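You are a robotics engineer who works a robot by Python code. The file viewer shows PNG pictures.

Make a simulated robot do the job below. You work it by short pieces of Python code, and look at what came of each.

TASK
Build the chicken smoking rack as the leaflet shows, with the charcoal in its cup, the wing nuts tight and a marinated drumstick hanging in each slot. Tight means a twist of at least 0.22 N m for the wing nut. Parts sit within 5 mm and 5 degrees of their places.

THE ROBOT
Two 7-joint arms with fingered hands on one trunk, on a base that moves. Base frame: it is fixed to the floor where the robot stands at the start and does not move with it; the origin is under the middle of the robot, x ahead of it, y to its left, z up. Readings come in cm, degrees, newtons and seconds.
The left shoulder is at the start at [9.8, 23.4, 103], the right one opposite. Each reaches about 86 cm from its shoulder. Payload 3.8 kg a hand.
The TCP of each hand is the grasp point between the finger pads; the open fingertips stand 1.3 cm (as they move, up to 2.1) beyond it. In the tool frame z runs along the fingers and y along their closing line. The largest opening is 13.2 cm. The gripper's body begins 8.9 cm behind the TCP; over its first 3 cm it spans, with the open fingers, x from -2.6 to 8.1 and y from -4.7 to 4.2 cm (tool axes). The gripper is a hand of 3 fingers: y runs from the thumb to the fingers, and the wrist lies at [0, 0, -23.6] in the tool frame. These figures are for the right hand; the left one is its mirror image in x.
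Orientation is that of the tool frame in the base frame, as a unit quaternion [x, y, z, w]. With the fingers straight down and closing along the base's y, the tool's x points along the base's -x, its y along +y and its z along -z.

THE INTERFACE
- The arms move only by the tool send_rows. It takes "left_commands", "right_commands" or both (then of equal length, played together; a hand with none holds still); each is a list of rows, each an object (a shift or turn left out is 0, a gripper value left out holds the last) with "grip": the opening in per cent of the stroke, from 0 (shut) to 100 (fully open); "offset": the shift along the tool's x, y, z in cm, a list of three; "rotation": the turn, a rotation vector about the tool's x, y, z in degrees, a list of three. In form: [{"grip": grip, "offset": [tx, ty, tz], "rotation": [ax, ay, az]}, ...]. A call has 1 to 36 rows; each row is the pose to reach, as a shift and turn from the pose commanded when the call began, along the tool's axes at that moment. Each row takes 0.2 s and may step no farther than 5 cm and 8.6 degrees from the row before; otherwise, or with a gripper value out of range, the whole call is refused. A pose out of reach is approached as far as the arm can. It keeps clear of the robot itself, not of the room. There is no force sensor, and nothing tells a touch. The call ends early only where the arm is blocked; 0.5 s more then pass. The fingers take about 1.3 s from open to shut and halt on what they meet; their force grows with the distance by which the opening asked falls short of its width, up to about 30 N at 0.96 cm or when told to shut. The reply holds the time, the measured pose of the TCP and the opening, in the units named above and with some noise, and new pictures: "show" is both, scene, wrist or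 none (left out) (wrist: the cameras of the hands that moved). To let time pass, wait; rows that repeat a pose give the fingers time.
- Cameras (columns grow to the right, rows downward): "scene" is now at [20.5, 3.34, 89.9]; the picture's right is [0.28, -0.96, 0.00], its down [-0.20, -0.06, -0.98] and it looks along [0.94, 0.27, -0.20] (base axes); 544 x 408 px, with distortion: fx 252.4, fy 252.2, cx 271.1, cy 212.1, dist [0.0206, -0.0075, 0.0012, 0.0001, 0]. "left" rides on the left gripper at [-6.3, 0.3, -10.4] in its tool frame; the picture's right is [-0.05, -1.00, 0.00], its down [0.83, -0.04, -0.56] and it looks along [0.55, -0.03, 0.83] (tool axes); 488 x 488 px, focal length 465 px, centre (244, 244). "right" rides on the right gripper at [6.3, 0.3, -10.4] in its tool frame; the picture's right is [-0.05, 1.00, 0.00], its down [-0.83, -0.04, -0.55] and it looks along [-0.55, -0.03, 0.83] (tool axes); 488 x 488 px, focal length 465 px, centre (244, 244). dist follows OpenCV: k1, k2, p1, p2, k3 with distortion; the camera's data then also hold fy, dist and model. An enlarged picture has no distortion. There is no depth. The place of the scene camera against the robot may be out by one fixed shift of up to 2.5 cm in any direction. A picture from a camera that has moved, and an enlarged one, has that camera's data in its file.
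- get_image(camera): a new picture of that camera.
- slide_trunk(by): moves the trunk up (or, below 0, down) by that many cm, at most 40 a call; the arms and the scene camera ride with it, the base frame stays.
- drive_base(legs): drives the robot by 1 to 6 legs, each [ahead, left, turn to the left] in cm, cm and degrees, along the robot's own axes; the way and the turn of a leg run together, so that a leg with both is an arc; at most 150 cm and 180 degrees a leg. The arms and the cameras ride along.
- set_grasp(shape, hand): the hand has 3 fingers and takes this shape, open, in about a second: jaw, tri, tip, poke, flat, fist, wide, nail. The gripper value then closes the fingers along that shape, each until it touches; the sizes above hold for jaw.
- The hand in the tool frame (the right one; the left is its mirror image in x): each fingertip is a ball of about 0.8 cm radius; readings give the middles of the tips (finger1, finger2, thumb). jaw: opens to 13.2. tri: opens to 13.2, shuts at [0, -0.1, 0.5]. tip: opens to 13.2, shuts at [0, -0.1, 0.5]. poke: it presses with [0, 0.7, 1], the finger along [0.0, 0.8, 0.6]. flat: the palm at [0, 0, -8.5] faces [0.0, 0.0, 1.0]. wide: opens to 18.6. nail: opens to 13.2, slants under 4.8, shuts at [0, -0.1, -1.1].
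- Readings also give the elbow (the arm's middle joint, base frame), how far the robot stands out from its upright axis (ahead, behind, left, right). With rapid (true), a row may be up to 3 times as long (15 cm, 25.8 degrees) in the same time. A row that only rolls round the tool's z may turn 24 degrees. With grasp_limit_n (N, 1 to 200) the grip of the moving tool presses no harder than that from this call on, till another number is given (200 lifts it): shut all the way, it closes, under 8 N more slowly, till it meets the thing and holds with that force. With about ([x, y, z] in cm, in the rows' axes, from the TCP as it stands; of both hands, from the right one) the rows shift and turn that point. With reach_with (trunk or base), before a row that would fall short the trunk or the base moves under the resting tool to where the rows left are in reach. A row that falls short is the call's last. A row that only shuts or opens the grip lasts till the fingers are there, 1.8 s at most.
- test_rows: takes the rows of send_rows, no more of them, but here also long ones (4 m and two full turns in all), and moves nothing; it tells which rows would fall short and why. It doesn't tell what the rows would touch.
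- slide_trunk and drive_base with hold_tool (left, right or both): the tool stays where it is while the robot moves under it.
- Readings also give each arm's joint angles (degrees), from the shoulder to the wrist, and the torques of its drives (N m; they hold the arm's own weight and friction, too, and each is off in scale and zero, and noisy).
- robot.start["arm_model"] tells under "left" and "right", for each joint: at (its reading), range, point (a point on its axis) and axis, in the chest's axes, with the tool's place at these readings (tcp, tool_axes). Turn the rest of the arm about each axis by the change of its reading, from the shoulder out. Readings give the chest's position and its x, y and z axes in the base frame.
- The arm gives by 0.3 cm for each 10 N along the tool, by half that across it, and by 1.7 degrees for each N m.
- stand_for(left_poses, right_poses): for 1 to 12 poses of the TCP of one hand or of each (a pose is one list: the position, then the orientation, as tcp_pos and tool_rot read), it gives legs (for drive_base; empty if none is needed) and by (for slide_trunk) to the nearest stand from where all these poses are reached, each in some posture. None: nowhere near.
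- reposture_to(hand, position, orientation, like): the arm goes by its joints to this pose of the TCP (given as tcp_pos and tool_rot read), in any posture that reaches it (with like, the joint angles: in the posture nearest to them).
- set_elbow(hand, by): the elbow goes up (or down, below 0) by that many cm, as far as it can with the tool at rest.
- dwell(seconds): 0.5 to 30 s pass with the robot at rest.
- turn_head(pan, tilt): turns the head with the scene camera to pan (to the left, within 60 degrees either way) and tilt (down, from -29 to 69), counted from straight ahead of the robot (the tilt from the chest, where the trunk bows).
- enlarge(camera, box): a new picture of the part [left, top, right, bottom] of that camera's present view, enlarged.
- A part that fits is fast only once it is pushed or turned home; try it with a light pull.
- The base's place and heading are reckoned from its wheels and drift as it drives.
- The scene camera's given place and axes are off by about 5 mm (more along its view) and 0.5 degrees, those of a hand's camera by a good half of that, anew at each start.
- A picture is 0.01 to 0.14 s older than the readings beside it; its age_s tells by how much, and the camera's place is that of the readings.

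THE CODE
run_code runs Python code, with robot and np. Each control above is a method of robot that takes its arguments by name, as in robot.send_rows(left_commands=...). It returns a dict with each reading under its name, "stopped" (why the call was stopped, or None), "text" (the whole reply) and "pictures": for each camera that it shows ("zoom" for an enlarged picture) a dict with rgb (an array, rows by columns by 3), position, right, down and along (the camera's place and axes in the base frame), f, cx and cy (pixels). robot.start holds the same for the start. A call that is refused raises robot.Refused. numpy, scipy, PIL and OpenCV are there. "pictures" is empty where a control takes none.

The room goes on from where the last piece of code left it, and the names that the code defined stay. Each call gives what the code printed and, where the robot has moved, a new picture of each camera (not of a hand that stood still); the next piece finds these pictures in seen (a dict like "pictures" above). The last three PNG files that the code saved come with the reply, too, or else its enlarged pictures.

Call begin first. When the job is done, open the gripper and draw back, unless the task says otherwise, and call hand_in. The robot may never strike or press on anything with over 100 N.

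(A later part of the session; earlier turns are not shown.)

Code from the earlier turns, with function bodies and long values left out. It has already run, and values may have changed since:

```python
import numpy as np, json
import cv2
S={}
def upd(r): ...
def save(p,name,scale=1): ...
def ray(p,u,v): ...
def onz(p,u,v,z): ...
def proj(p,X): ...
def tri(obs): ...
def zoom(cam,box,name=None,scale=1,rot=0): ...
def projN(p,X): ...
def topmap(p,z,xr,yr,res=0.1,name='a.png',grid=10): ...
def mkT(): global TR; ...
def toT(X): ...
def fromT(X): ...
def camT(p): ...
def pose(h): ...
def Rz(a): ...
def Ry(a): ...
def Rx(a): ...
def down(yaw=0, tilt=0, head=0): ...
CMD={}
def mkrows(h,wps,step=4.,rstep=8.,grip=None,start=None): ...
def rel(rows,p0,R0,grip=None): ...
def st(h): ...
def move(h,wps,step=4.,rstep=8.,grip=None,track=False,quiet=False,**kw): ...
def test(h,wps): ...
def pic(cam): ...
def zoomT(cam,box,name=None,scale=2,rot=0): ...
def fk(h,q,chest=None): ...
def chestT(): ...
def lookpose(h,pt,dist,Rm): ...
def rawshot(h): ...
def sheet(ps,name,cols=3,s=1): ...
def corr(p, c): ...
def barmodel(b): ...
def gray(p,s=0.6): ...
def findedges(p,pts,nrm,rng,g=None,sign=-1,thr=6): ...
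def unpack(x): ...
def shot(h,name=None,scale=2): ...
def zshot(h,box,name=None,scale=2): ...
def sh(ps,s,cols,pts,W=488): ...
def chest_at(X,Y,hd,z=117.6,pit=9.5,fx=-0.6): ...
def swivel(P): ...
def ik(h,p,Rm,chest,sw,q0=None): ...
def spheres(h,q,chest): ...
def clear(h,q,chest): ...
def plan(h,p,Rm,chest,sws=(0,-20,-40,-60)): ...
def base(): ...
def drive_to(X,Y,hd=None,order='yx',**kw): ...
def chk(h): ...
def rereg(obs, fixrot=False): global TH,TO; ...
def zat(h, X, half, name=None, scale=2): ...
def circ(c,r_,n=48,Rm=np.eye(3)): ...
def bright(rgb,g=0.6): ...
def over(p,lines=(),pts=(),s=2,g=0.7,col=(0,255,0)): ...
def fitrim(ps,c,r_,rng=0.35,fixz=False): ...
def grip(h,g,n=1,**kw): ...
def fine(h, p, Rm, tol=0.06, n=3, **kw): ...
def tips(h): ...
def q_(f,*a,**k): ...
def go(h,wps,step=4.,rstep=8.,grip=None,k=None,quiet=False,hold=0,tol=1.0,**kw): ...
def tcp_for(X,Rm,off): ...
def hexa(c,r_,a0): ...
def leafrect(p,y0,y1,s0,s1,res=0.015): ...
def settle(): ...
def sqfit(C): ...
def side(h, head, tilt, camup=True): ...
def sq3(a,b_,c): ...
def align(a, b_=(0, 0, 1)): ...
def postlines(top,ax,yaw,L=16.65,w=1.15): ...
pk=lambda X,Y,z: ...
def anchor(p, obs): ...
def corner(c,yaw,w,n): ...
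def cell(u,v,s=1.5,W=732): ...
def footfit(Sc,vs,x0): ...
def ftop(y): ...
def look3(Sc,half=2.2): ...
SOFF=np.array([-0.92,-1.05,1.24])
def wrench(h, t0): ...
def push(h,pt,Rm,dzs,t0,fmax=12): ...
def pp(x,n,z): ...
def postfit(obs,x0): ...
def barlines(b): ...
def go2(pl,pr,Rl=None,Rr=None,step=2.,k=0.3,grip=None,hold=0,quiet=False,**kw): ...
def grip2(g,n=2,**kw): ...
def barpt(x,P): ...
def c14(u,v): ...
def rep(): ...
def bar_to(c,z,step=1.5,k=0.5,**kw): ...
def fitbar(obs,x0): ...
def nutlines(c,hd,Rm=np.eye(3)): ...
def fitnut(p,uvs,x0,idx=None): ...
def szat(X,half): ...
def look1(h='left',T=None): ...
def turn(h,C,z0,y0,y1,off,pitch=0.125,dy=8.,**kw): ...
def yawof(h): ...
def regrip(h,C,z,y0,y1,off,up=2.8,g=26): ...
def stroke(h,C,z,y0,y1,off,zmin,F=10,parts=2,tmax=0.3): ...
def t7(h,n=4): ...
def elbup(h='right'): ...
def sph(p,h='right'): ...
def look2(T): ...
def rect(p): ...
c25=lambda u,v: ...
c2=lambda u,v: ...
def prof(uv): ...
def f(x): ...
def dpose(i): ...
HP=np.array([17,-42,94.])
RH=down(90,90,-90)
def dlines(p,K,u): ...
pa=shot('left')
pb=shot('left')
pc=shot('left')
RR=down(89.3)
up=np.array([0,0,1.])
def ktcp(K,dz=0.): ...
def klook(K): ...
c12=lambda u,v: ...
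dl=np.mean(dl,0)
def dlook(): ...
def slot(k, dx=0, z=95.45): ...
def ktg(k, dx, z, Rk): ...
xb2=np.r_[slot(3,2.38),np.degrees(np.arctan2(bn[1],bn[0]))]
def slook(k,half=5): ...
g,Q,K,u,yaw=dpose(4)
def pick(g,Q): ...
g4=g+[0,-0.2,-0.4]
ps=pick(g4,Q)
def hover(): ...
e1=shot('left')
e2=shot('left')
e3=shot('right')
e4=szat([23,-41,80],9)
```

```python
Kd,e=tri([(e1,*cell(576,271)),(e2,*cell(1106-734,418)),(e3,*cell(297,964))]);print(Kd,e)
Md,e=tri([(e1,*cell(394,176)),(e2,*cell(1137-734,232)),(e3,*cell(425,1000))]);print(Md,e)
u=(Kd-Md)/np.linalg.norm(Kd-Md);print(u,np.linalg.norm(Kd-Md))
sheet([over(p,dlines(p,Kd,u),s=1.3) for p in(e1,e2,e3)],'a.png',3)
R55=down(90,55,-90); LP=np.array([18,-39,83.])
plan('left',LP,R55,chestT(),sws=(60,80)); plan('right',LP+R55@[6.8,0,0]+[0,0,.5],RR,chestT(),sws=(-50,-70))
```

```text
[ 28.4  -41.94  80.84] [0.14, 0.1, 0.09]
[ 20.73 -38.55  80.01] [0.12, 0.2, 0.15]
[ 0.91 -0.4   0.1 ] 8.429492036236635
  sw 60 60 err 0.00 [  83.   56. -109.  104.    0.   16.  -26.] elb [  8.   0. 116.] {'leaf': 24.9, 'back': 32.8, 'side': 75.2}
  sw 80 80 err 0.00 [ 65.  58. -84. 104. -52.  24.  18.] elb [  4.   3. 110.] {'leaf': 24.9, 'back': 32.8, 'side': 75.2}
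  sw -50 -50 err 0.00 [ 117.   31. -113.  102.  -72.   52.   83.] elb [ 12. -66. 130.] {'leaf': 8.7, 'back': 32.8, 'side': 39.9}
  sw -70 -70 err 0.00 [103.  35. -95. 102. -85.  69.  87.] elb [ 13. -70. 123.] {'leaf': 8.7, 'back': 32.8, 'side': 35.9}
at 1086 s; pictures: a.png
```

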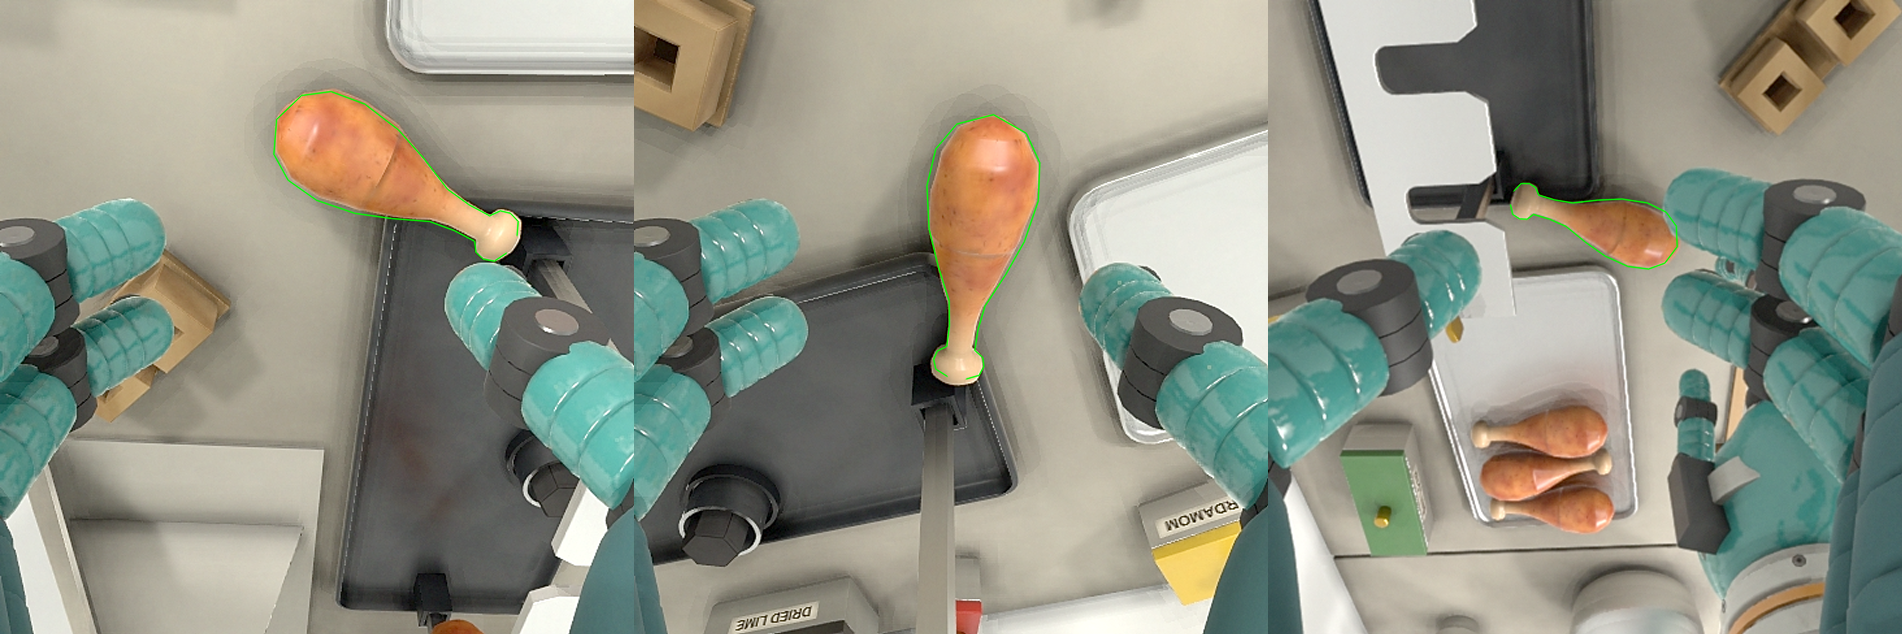

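```python
def meatw(p):
    a=p['rgb'].astype(float); m=((a[...,0]>1.35*a[...,1])&(a[...,0]>1.8*a[...,2])).astype(np.uint8)
    m=cv2.morphologyEx(m,cv2.MORPH_CLOSE,np.ones((7,7),np.uint8)); n,lab=cv2.connectedComponents(m); k=lab[215,235]
    if k==0: return None
    M=lab==k; w=M.sum(1); j=np.argsort(w)[-12:]; cols=np.where(M[int(np.median(j))])[0]; rows=np.where(M.any(1))[0]
    return round(float(w[j].mean()),1),int(np.median(j)),(cols[0]+cols[-1])/2,int(rows[0])
print('first',[meatw(p) for p in(pa,pb,pc)]); print('second',[meatw(p) for p in ps])
K=Kd+[0,0,.3]; hd=np.degrees(np.arctan2(u[1],u[0])); pit=np.degrees(np.arcsin(-u[2]))
Q=down(hd+180,pit,hd+180)@Rx(9); g=K-8.6*u-0.0*Q[:,2]; print(g,hd,pit)
go('left',[(g-9*Q[:,2],Q)],grip=41); go('left',[(g-4.2*Q[:,2],Q)],step=2)
p=shot('left'); sheet([over(p,dlines(p,K,u),s=2)],'a.png',1); print(tips('left'),meatw(p))
```

```text
first [(198.4, 286, np.float64(271.5), 56), (185.2, 283, np.float64(257.5), 60), (181.8, 280, np.float64(254.5), 50)]
second [(194.6, 306, np.float64(184.5), 99), (186.6, 236, np.float64(227.5), 99), (210.8, 233, np.float64(206.5), 109), (215.9, 231, np.float64(207.5), 109), (190.2, 224, np.float64(222.5), 109), (172.7, 220, np.float64(231.0), 109)]
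[ 20.57 -38.48  80.29] -23.829733459779586 -5.696130404224489
left [ 19.25 -39.35  88.88] err [ 0.05  0.06 -0.26] 0.3 w 5.38 q [104  34 -97 105 -95  73 161] sw 68 {'leaf': 15.0, 'back': 32.9, 'side': 65.1}
left [ 19.99 -38.82  84.41] err [ 0.06  0.09 -0.01] 0.2 w 5.44 q [ 100   32 -100  102 -100   70  160] sw 69 {'leaf': 14.5, 'back': 32.1, 'side': 65.6}
[[ 17.63 -41.49  83.17]
 [ 19.81 -42.4   83.45]
 [ 21.52 -35.48  84.53]] (128.3, 164, np.float64(240.0), 66)
at 1088 s; pictures: scene, left, a.png
```

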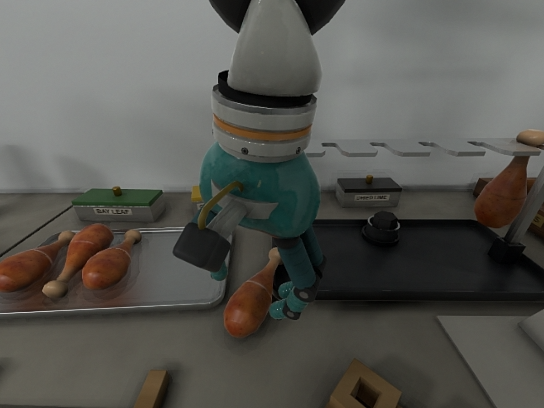

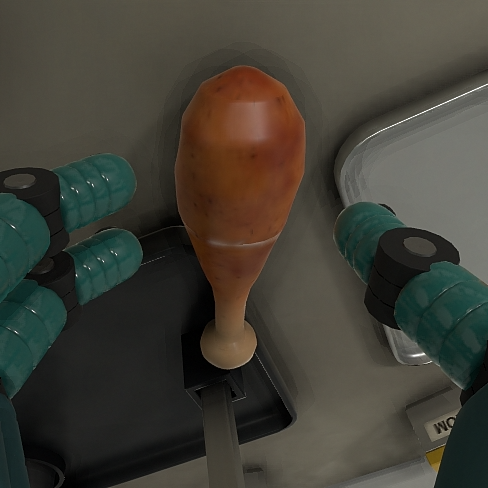

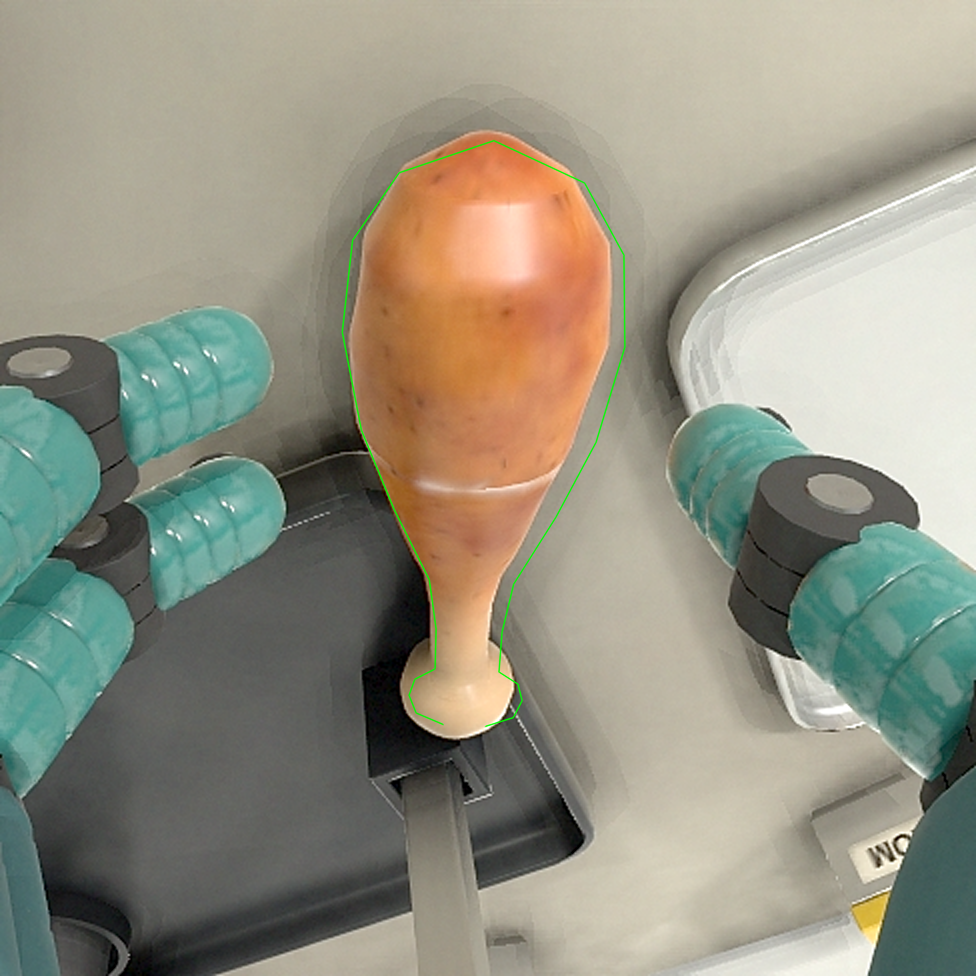

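```python
g=g+0.13*Q[:,1]-0.1*Q[:,2]
grip('left',38,2)
t0=np.array(S['left_joint torques'])
go('left',[(g-1.3*Q[:,2],Q)],step=1,k=0.4,quiet=True); print(wrench('left',t0).round(1))
go('left',[(g,Q)],step=0.4,k=0.3); print(wrench('left',t0).round(1),tips('left').round(1).tolist())
qa=shot('left')
grip('left',0,3,grasp_limit_n=6); grip('left',0,2,grasp_limit_n=10); print(S['left_grip_width'],S['left_fingertips'])
qb=shot('left')
go('left',[(g+[-0.5,0.2,2.2],Q)],step=0.5,quiet=True); upd(robot.dwell(seconds=3)); print(S['left_grip_width'],S['left_fingertips'])
qc=shot('left'); sheet([over(p,s=1.3) for p in(qa,qb,qc)],'a.png',3)
```

```text
[ 1.  -0.7 -1. ]
left [ 20.63 -38.71  80.5 ] err [ 0.12 -0.1   0.13] 0.2 w 4.99 q [  96   29 -102   98 -103   67  160] sw 68 {'leaf': 14.5, 'back': 31.6, 'side': 65.8}
[0.8 0.9 1. ] [[18.3, -41.2, 79.3], [20.6, -42.2, 79.7], [22.0, -35.6, 80.6]]
4.06 [[-1.22, 2.49, 0.46], [1.28, 2.5, 0.51], [-0.03, -3.19, 0.42]]
3.95 [[-1.22, 2.49, 0.46], [1.28, 2.5, 0.51], [-0.03, -3.19, 0.42]]
at 1097 s; pictures: scene, left, a.png
```

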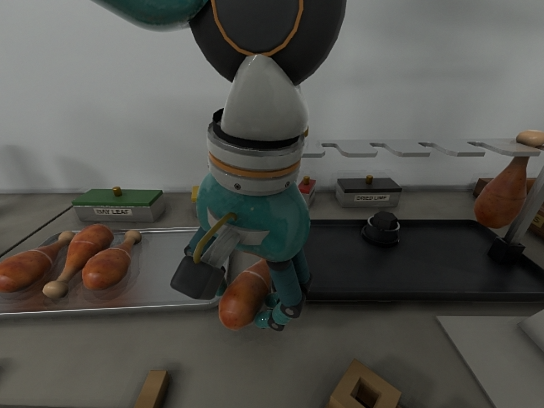

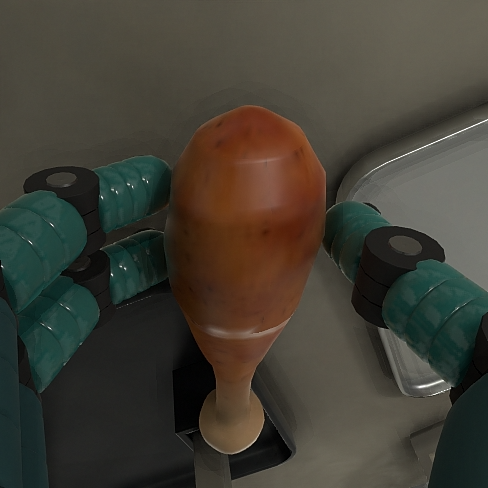

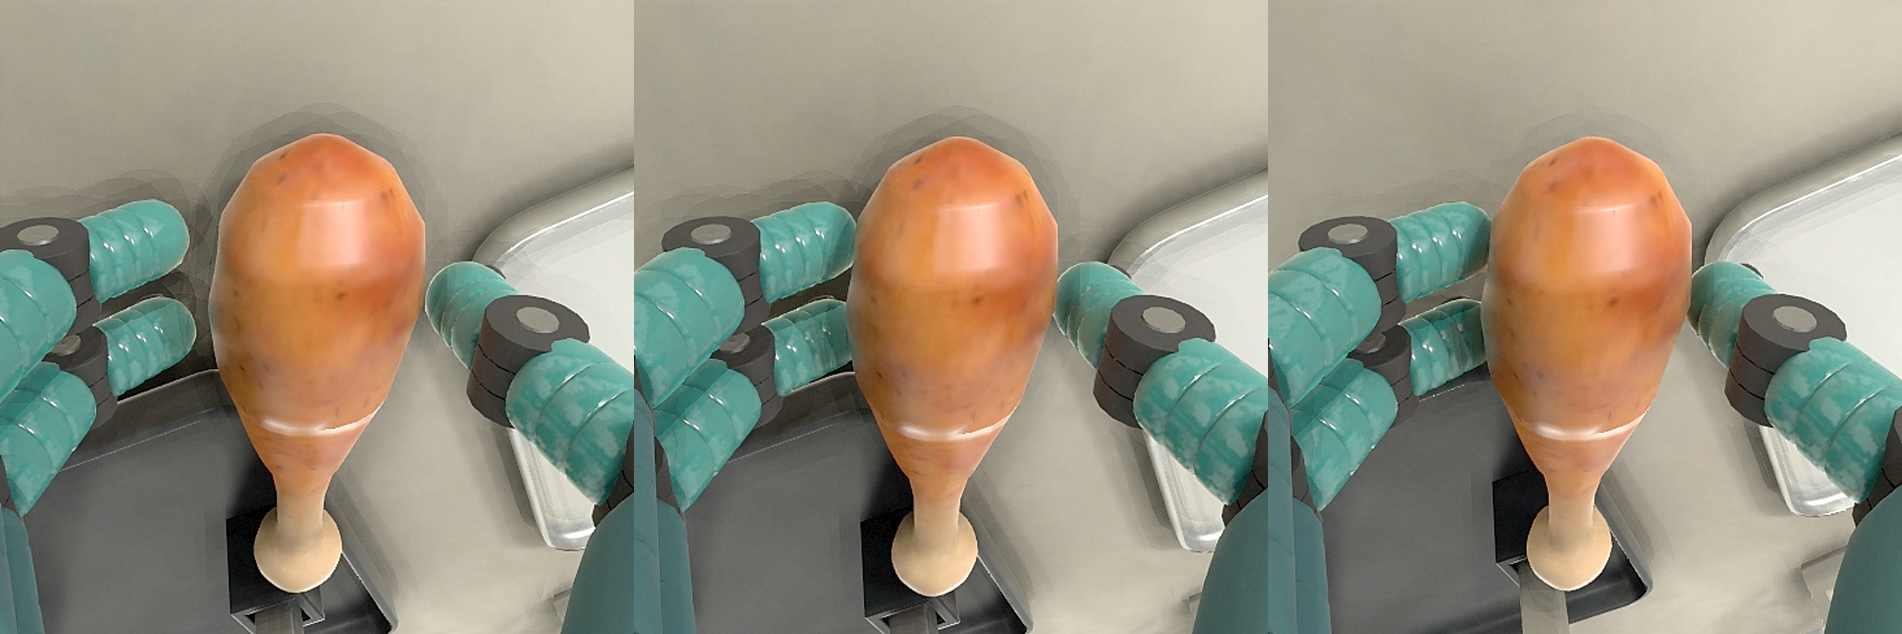

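```python
LP=np.array([18,-39,82.7])
go('left',[([17.5,-38.5,83],down(150))],step=1,rstep=4,quiet=True)
go('left',[(LP+[0,0,0.3],down(90))],step=1,rstep=5); qa=shot('left')
go('left',[(LP,R55)],step=1,rstep=4); print(S['left_grip_width'],S['left_fingertips']); qb=shot('left')
upd(robot.turn_head(pan=0,tilt=45))
def hover():
    P,Rm=pose('left'); Kp=P+Rm@[8.5,-0.1,0.0]; print(Kp)
    go('right',[([19,-48,103],RR),(Kp+[0.2,0,4.6],RR)],grip=30,step=3)
    hr=zat('right',Kp,3.5); hs=szat(Kp-2*Rm[:,0],6); hs['position']=hs['position']-SOFF-dl; hl=shot('left')
    sheet([over(hr,dlines(hr,Kp,Rm[:,0]),s=1.5),over(hs,dlines(hs,Kp,Rm[:,0]),s=1.35),over(hl,dlines(hl,Kp,Rm[:,0]),s=1.5)],'a.png',2); print(S['left_grip_width']); return Kp,hr,hs,hl
Kp,hr,hs,hl=hover()
```

```text
left [ 17.98 -39.08  83.1 ] err [-0.02 -0.08  0.1 ] 0.3 w 3.95 q [ 96  35 -99 101 -93  64  86] sw 70 {'leaf': 16.1, 'back': 32.7, 'side': 66.5}
left [ 18.15 -39.06  82.73] err [ 0.15 -0.06  0.03] 0.2 w 3.95 q [ 57  56 -74 103 -63  30  25] sw 88 {'leaf': 25.0, 'back': 32.6, 'side': 75.3}
3.95 [[-1.19, 2.38, 0.49], [1.19, 2.39, 0.44], [-0.03, -3.19, 0.42]]
[ 18.16 -43.93  89.71]
right [ 18.37 -43.57  94.31] err [0.01 0.36 0.  ] 0.2 w 3.84 q [110  39 -96 103 -78  69  84] sw -66 {'leaf': 7.6, 'back': 32.1, 'side': 35.2}
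3.95
at 1107 s; pictures: scene, right, left, a.png
```

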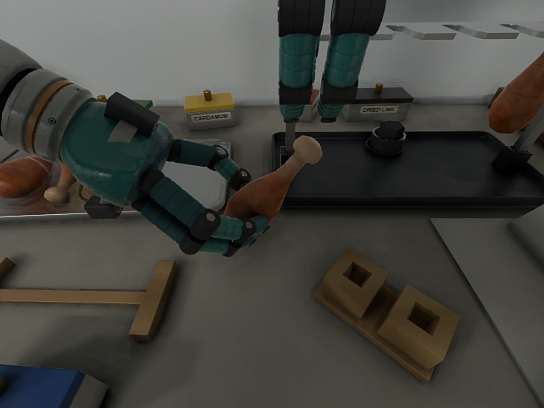

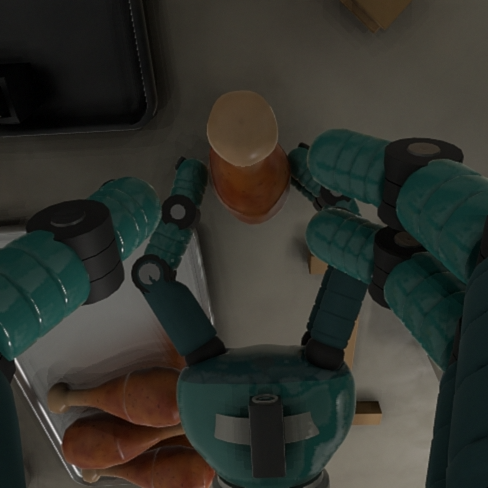

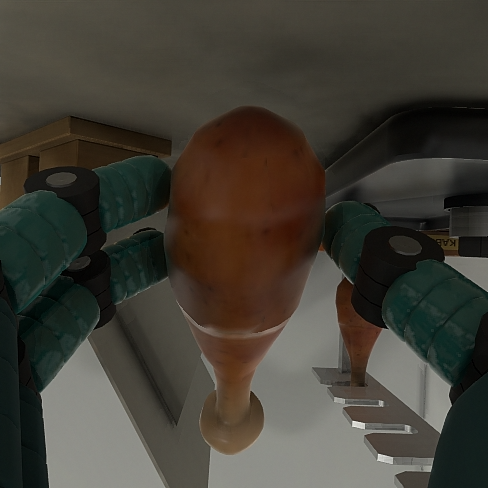

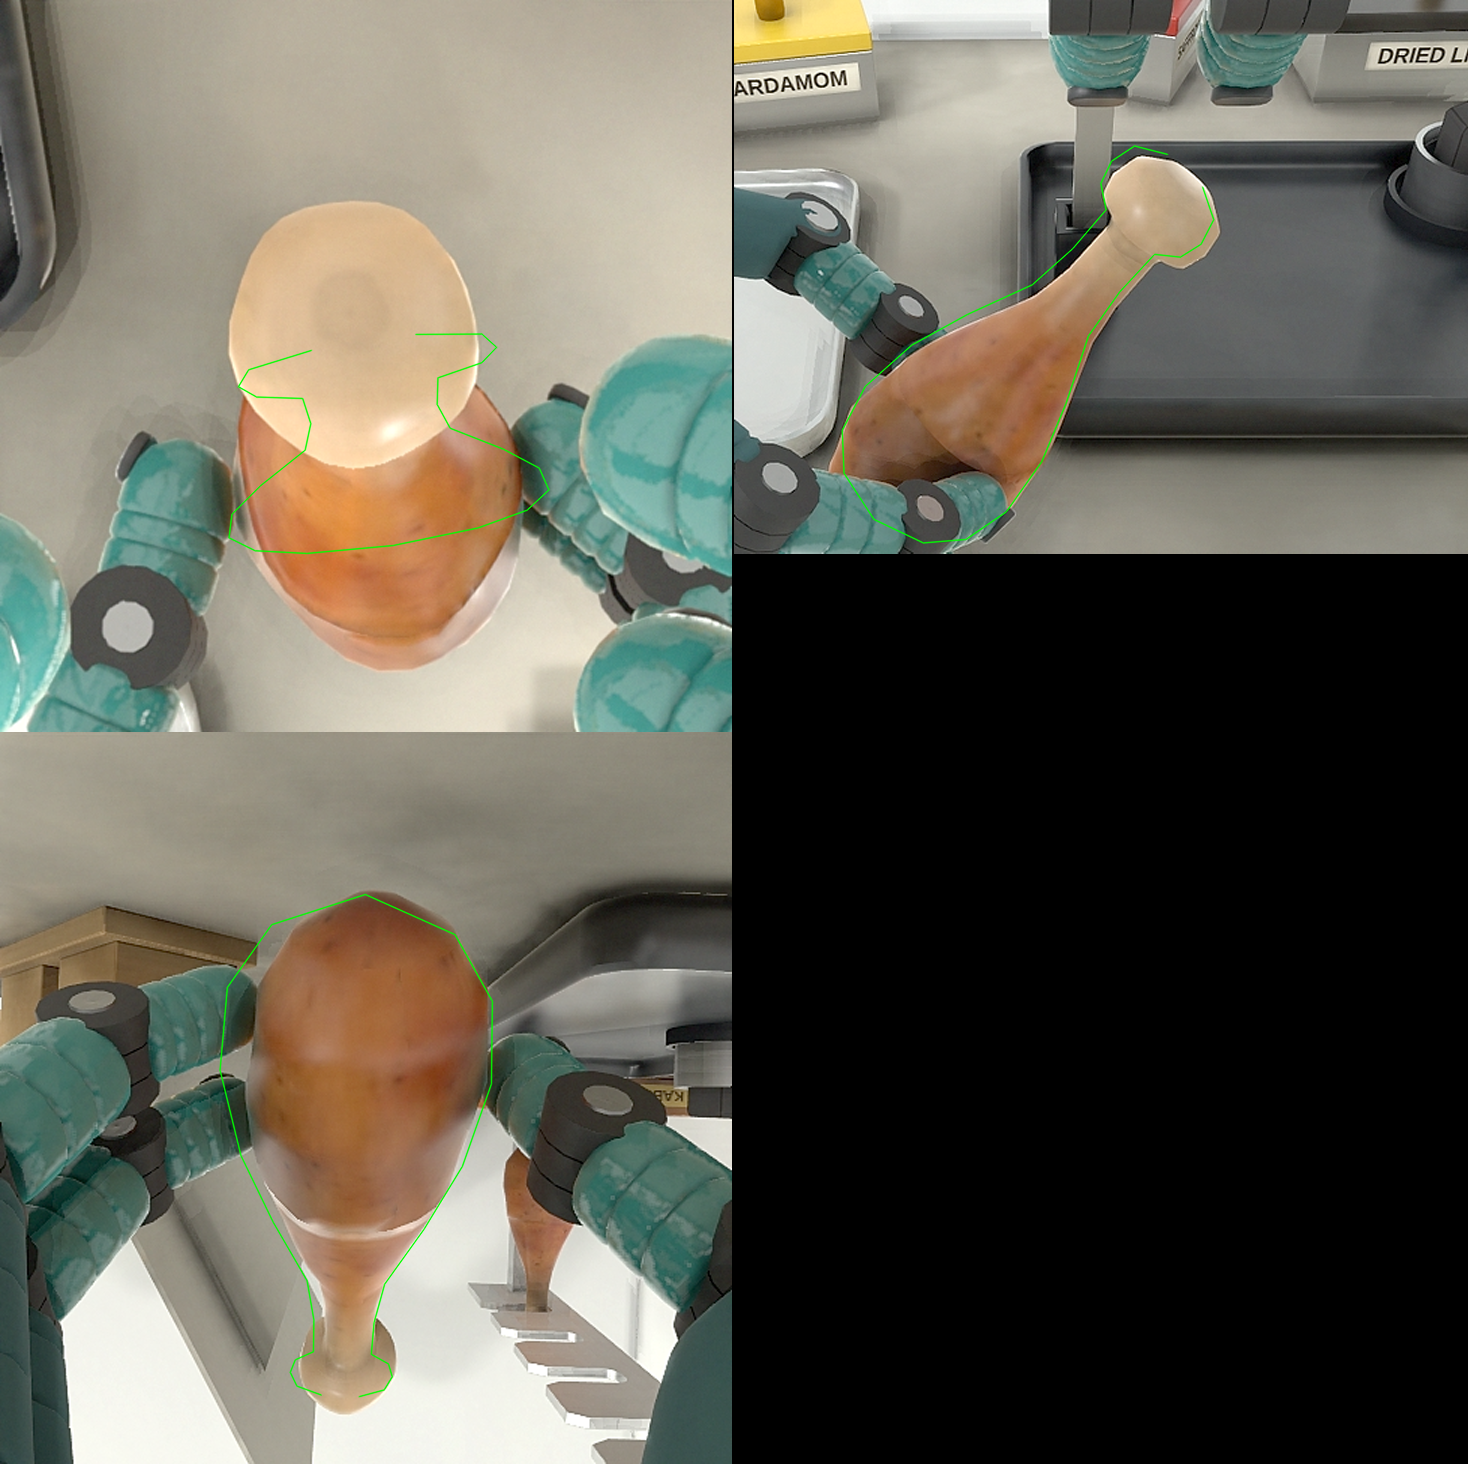

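```python
Kn,e=tri([(hr,*cell(353,333)),(hs,*cell(1163-734,211,1.35,734)),(hl,*cell(348,1362))]);print(Kn,e)
ul=pose('left')[1][:,0]
def cage_at(Kn):
    Nn=Kn-2.0*ul; tg=Nn-0.24*RR[:,1]+[0,0,0.45]
    go('right',[(tg+[0,0,3],RR)],step=1.5,k=0.4,quiet=True); go('right',[(tg,RR)],step=0.8,k=0.4); return Nn
def clook(Nn):
    hr=zat('right',Nn,3.5); hs=szat(Nn,4.5); hl=zat('left',Nn,3.5)
    sheet([over(hr,s=1.3),over(hl,s=1.3),over(hs,s=1.2)],'a.png',3); print(S['left_grip_width'],S['right_grip_width'],S['right_fingertips'])
Nn=cage_at(Kn); clook(Nn)
```

```text
[ 18.3  -44.14  89.45] [0.04, 0.03, 0.05]
right [ 18.78 -43.03  88.2 ] err [ 0.24 -0.04 -0.06] 0.2 w 3.84 q [ 105   34 -100  100  -83   64   84] sw -65 {'leaf': 9.0, 'back': 32.1, 'side': 36.9}
3.92 3.84 [[1.16, 2.72, 0.55], [-1.18, 2.67, 0.53], [-0.06, -2.78, 0.4]]
at 1110 s; pictures: scene, right, a.png
```

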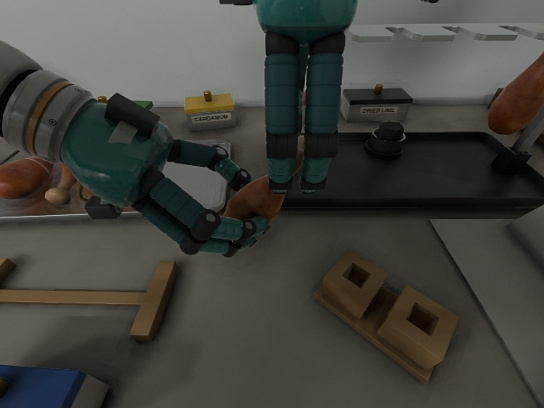

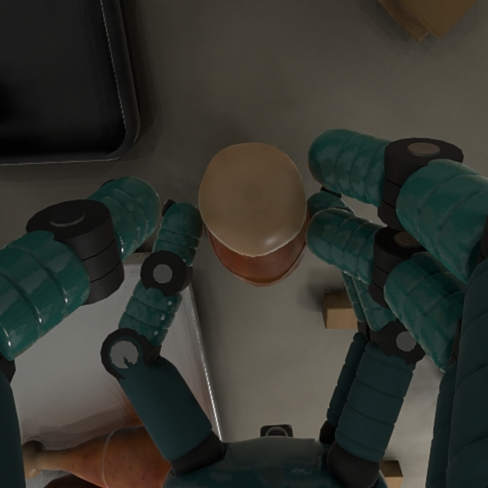

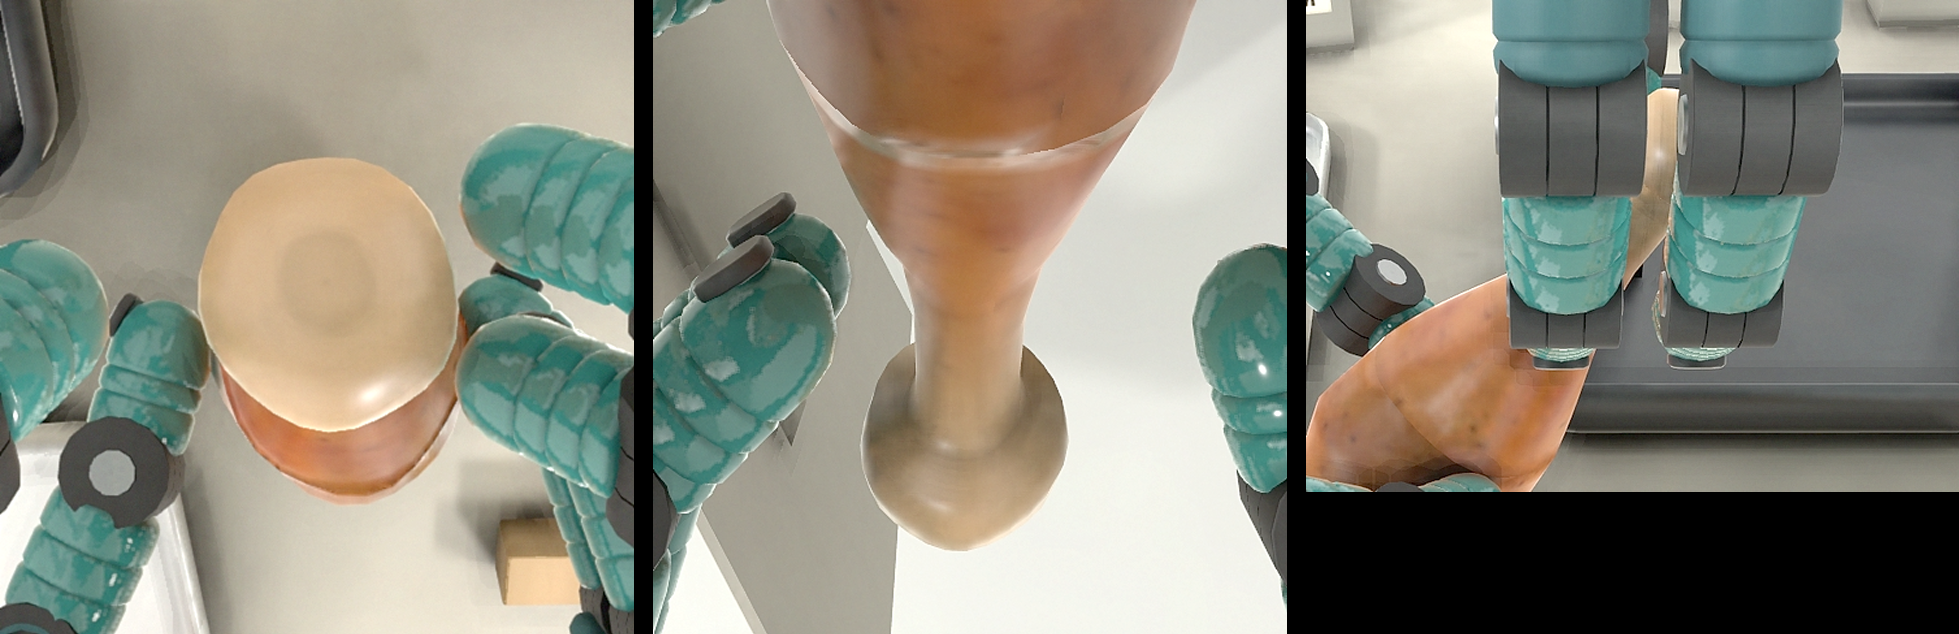

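```python
c0,Q0=CMD['right']; go('right',[(c0+[-0.22,0,0],Q0)],k=0.2)
grip('right',16,2,grasp_limit_n=5); print(S['right_grip_width'],S['right_fingertips'])
grip('right',5,4,grasp_limit_n=5); clook(Nn)
```

```text
right [ 18.33 -43.03  88.19] err [-0.09 -0.02 -0.05] 0.1 w 3.84 q [ 105   34 -100  100  -83   64   85] sw -65 {'leaf': 8.9, 'back': 32.2, 'side': 36.8}
2.15 [[1.25, 1.88, 0.52], [-1.16, 1.89, 0.48], [0.0, -2.0, 0.41]]
3.89 0.92 [[1.18, 1.14, 0.54], [-1.25, 1.28, 0.51], [0.04, -1.24, 0.4]]
at 1113 s; pictures: scene, right, a.png
```

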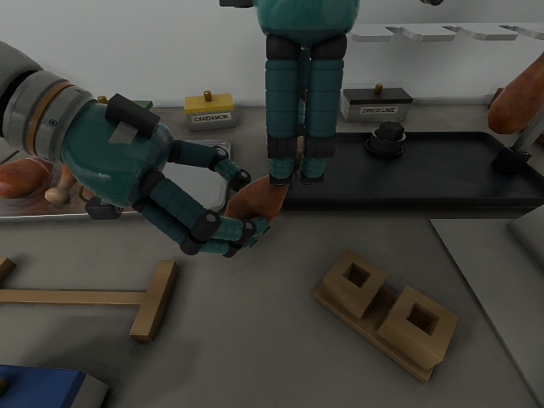

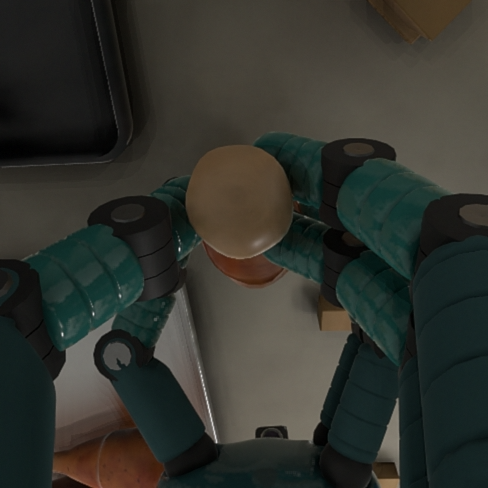

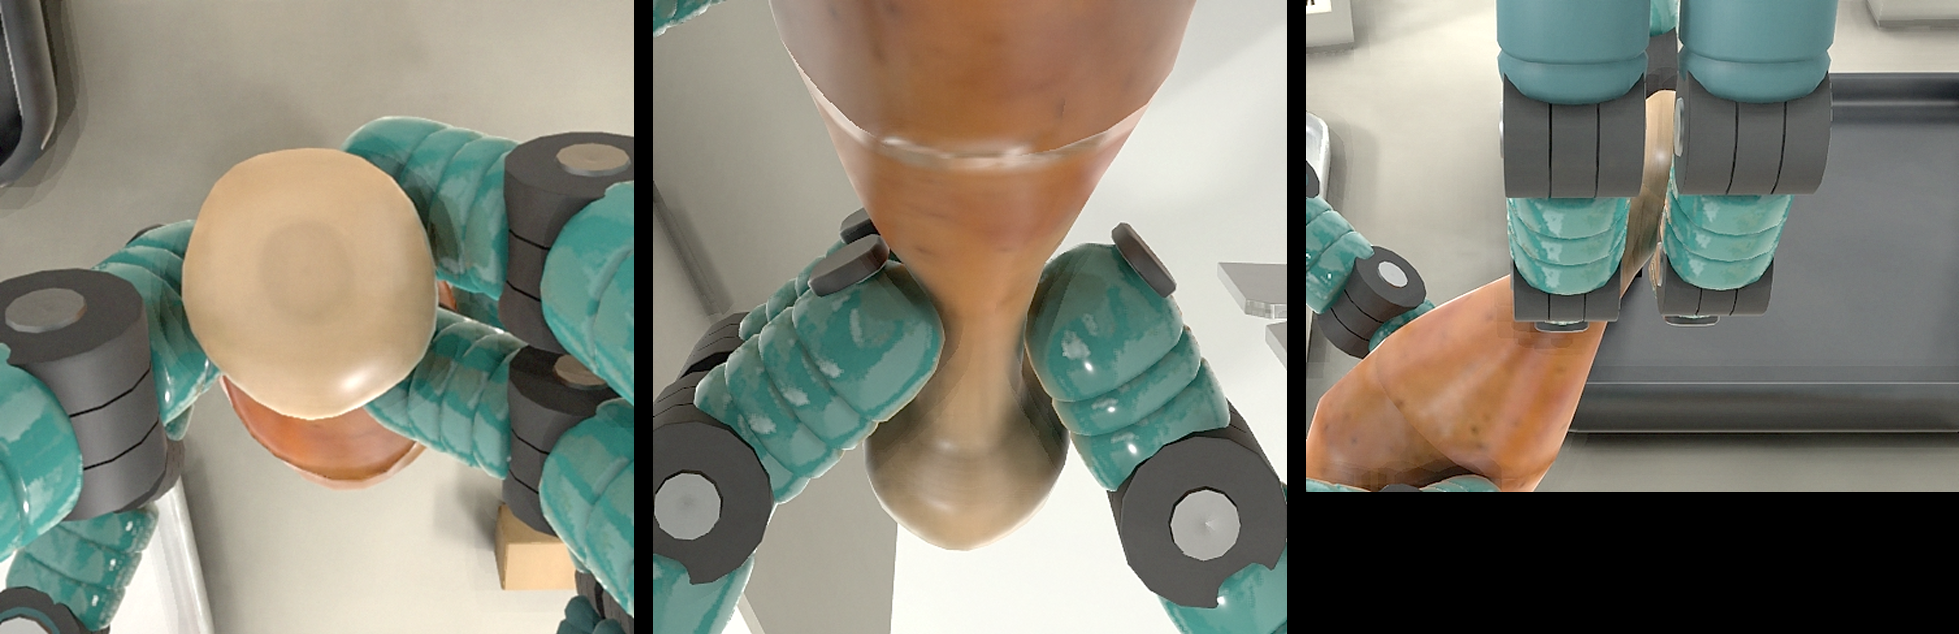

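```python
def erect(Nn):
    pl,Rl=CMD['left']; pr,Rr=CMD['right']
    for dz,a in((3,0),(4.6,11),(6.2,22),(7.8,33)):
        Ra=Rx(-a); ok=go2(Nn+Ra@(pl-Nn)+[0,0,dz],pr+[0,0,dz],Ra@Rl,Rr,step=0.8,k=0.15,quiet=True)
        print(a,ok,S['left_grip_width'],S['right_grip_width'],S['right_fingertips'])
        if not ok: break
    return Nn+[0,0,dz]
N2_=erect(Nn); upd(robot.turn_head(pan=0,tilt=30)); clook(N2_)
```

```text
0 True 3.89 0.92 [[1.18, 1.14, 0.54], [-1.25, 1.28, 0.51], [0.04, -1.24, 0.4]]
11 True 4.01 0.83 [[1.24, 1.18, 0.41], [-1.24, 1.16, 0.54], [0.04, -1.24, 0.4]]
22 True 4.01 0.79 [[1.17, 1.12, 0.45], [-1.24, 1.16, 0.54], [-0.02, -1.12, 0.44]]
33 True 4.01 0.78 [[1.17, 1.12, 0.45], [-1.24, 1.16, 0.54], [-0.02, -1.12, 0.44]]
4.01 0.79 [[1.17, 1.12, 0.45], [-1.24, 1.16, 0.54], [-0.02, -1.12, 0.44]]
at 1119 s; pictures: scene, right, left, a.png
```

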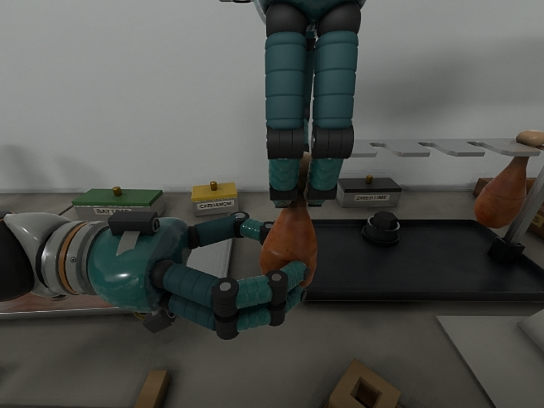

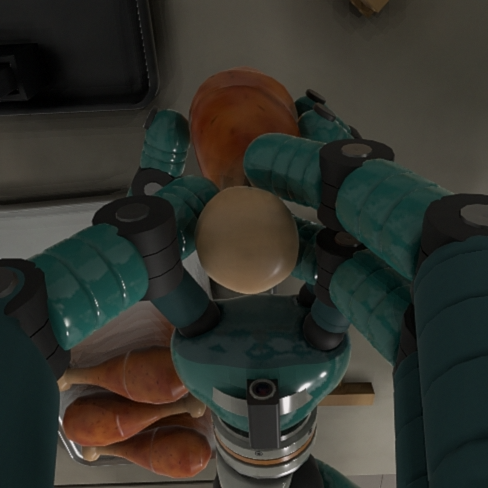

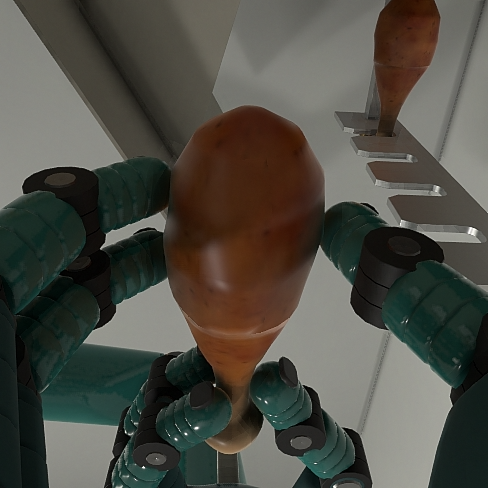

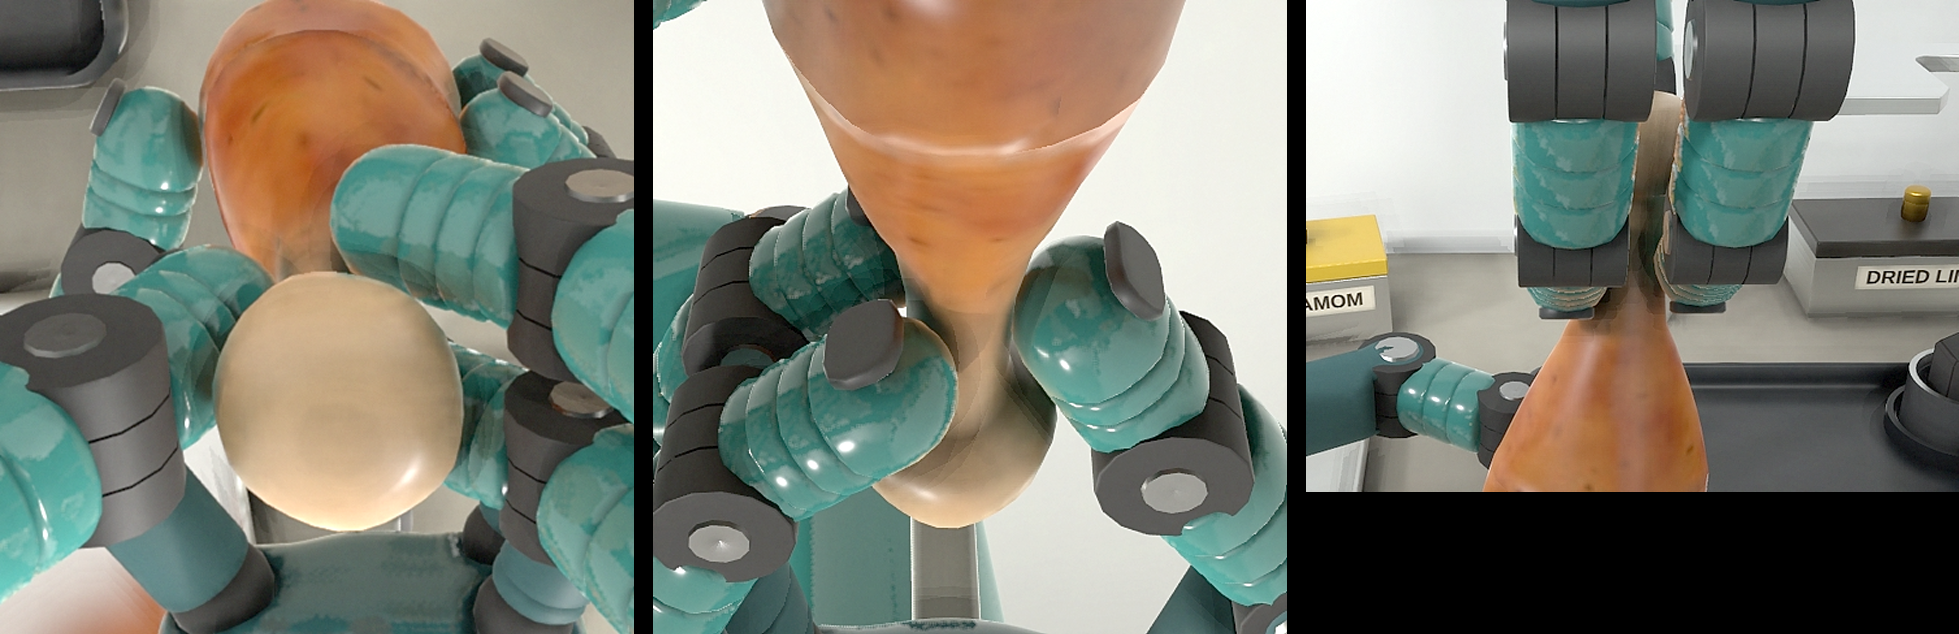

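```python
def letgo():
    c0,Q0=CMD['right']; go('right',[(c0+[0,0,0.8],Q0)],step=0.2,k=0,quiet=True); print(S['left_grip_width'],S['right_grip_width'],S['right_fingertips'])
    grip('left',42,3); grip('left',50,2); upd(robot.dwell(seconds=1)); print(S['right_grip_width'],S['right_fingertips'])
    c0,Q0=CMD['left']; go('left',[(c0+[0,4,1],Q0),([17,-36,94],RH)],step=2)
KOFF=np.array([0,0.25,-0.75])
letgo(); hr,hl,hs=dlook()
```

```text
3.96 0.78 [[1.21, 1.09, 0.5], [-1.18, 1.08, 0.52], [-0.02, -1.12, 0.44]]
0.76 [[1.18, 1.12, 0.53], [-1.14, 1.05, 0.45], [-0.03, -1.08, 0.28]]
left [ 16.82 -35.94  93.95] err [-0.18  0.06 -0.05] 0.2 w 6.55 q [ 30  52 -39 100 -32  50  -8] sw 109 {'leaf': 28.4, 'back': 33.9, 'side': 79.6}
at 1125 s; pictures: scene, right, left, a.png
```

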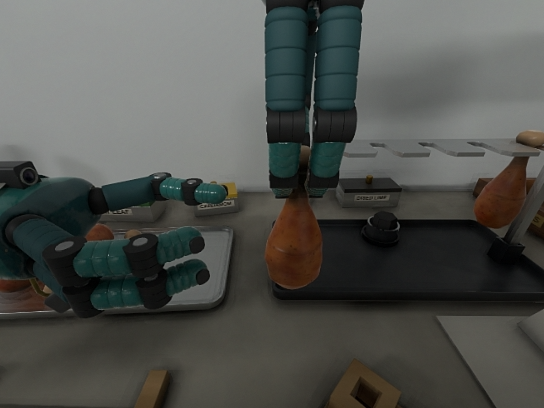

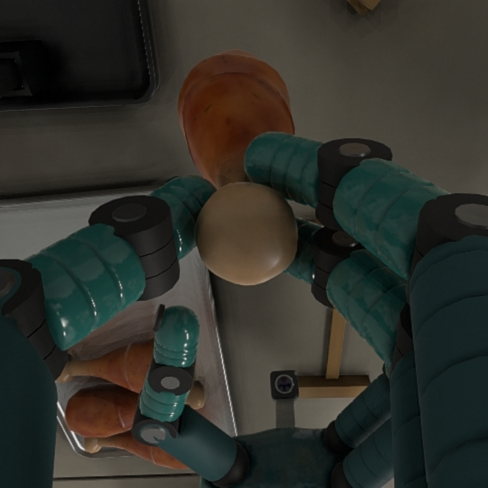

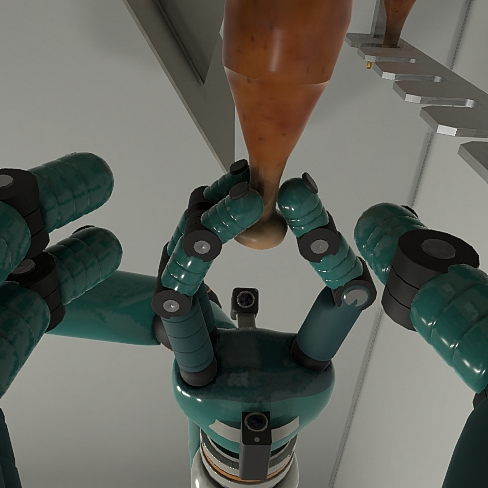

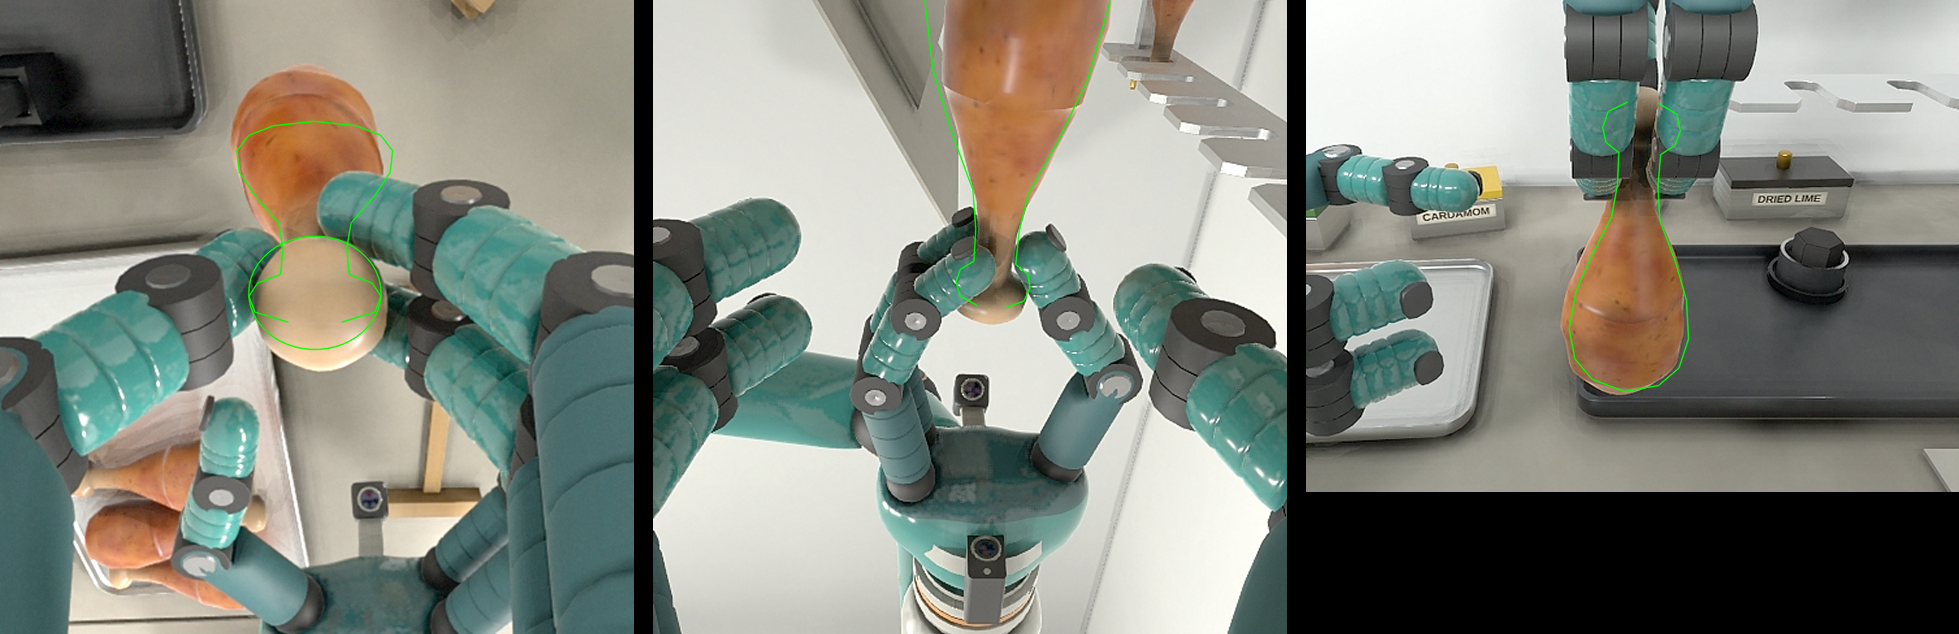

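```python
KOFF=np.array([0,0.25,-1.05]); Rk=down(89.5); dY=np.array([0,-0.13,0])
def tcp_slot(k,dx,z,Rk): 
    p=slot(k,dx,z)+dY-Rk@np.array([KOFF[0],KOFF[1],0]); return p
upd(robot.turn_head(pan=-20,tilt=25))
go('right',[([24,-49,100],Rk),(tcp_slot(4,-6,99.5,Rk),Rk)],step=2)
go('right',[(tcp_slot(4,-4.8,97.2,Rk),Rk)],step=0.8,k=0.5,hold=2)
print(S['right_grip_width'],S['right_fingertips'])
hr,hs,hl=slook(4,5)
hz=szat(slot(4,-4.2,95.2),3); sheet([over(hz,s=2.2)],'b.png',1)
```

```text
right [ 24.9  -64.87  99.44] err [-0.08 -0.12 -0.06] 0.1 w 0.65 q [106  68 -95 101 -74  77  52] sw -70 {'leaf': 2.9, 'back': 25.7, 'side': 20.6}
right [ 26.41 -64.7   97.15] err [ 0.23  0.06 -0.05] 0.5 w 0.75 q [105  66 -96  98 -75  74  50] sw -69 {'leaf': 3.8, 'back': 24.5, 'side': 21.2}
0.75 [[1.22, 1.18, 0.47], [-1.17, 1.06, 0.54], [0.02, -1.22, 0.38]]
at 1131 s; pictures: scene, right, left, a.png, b.png
```

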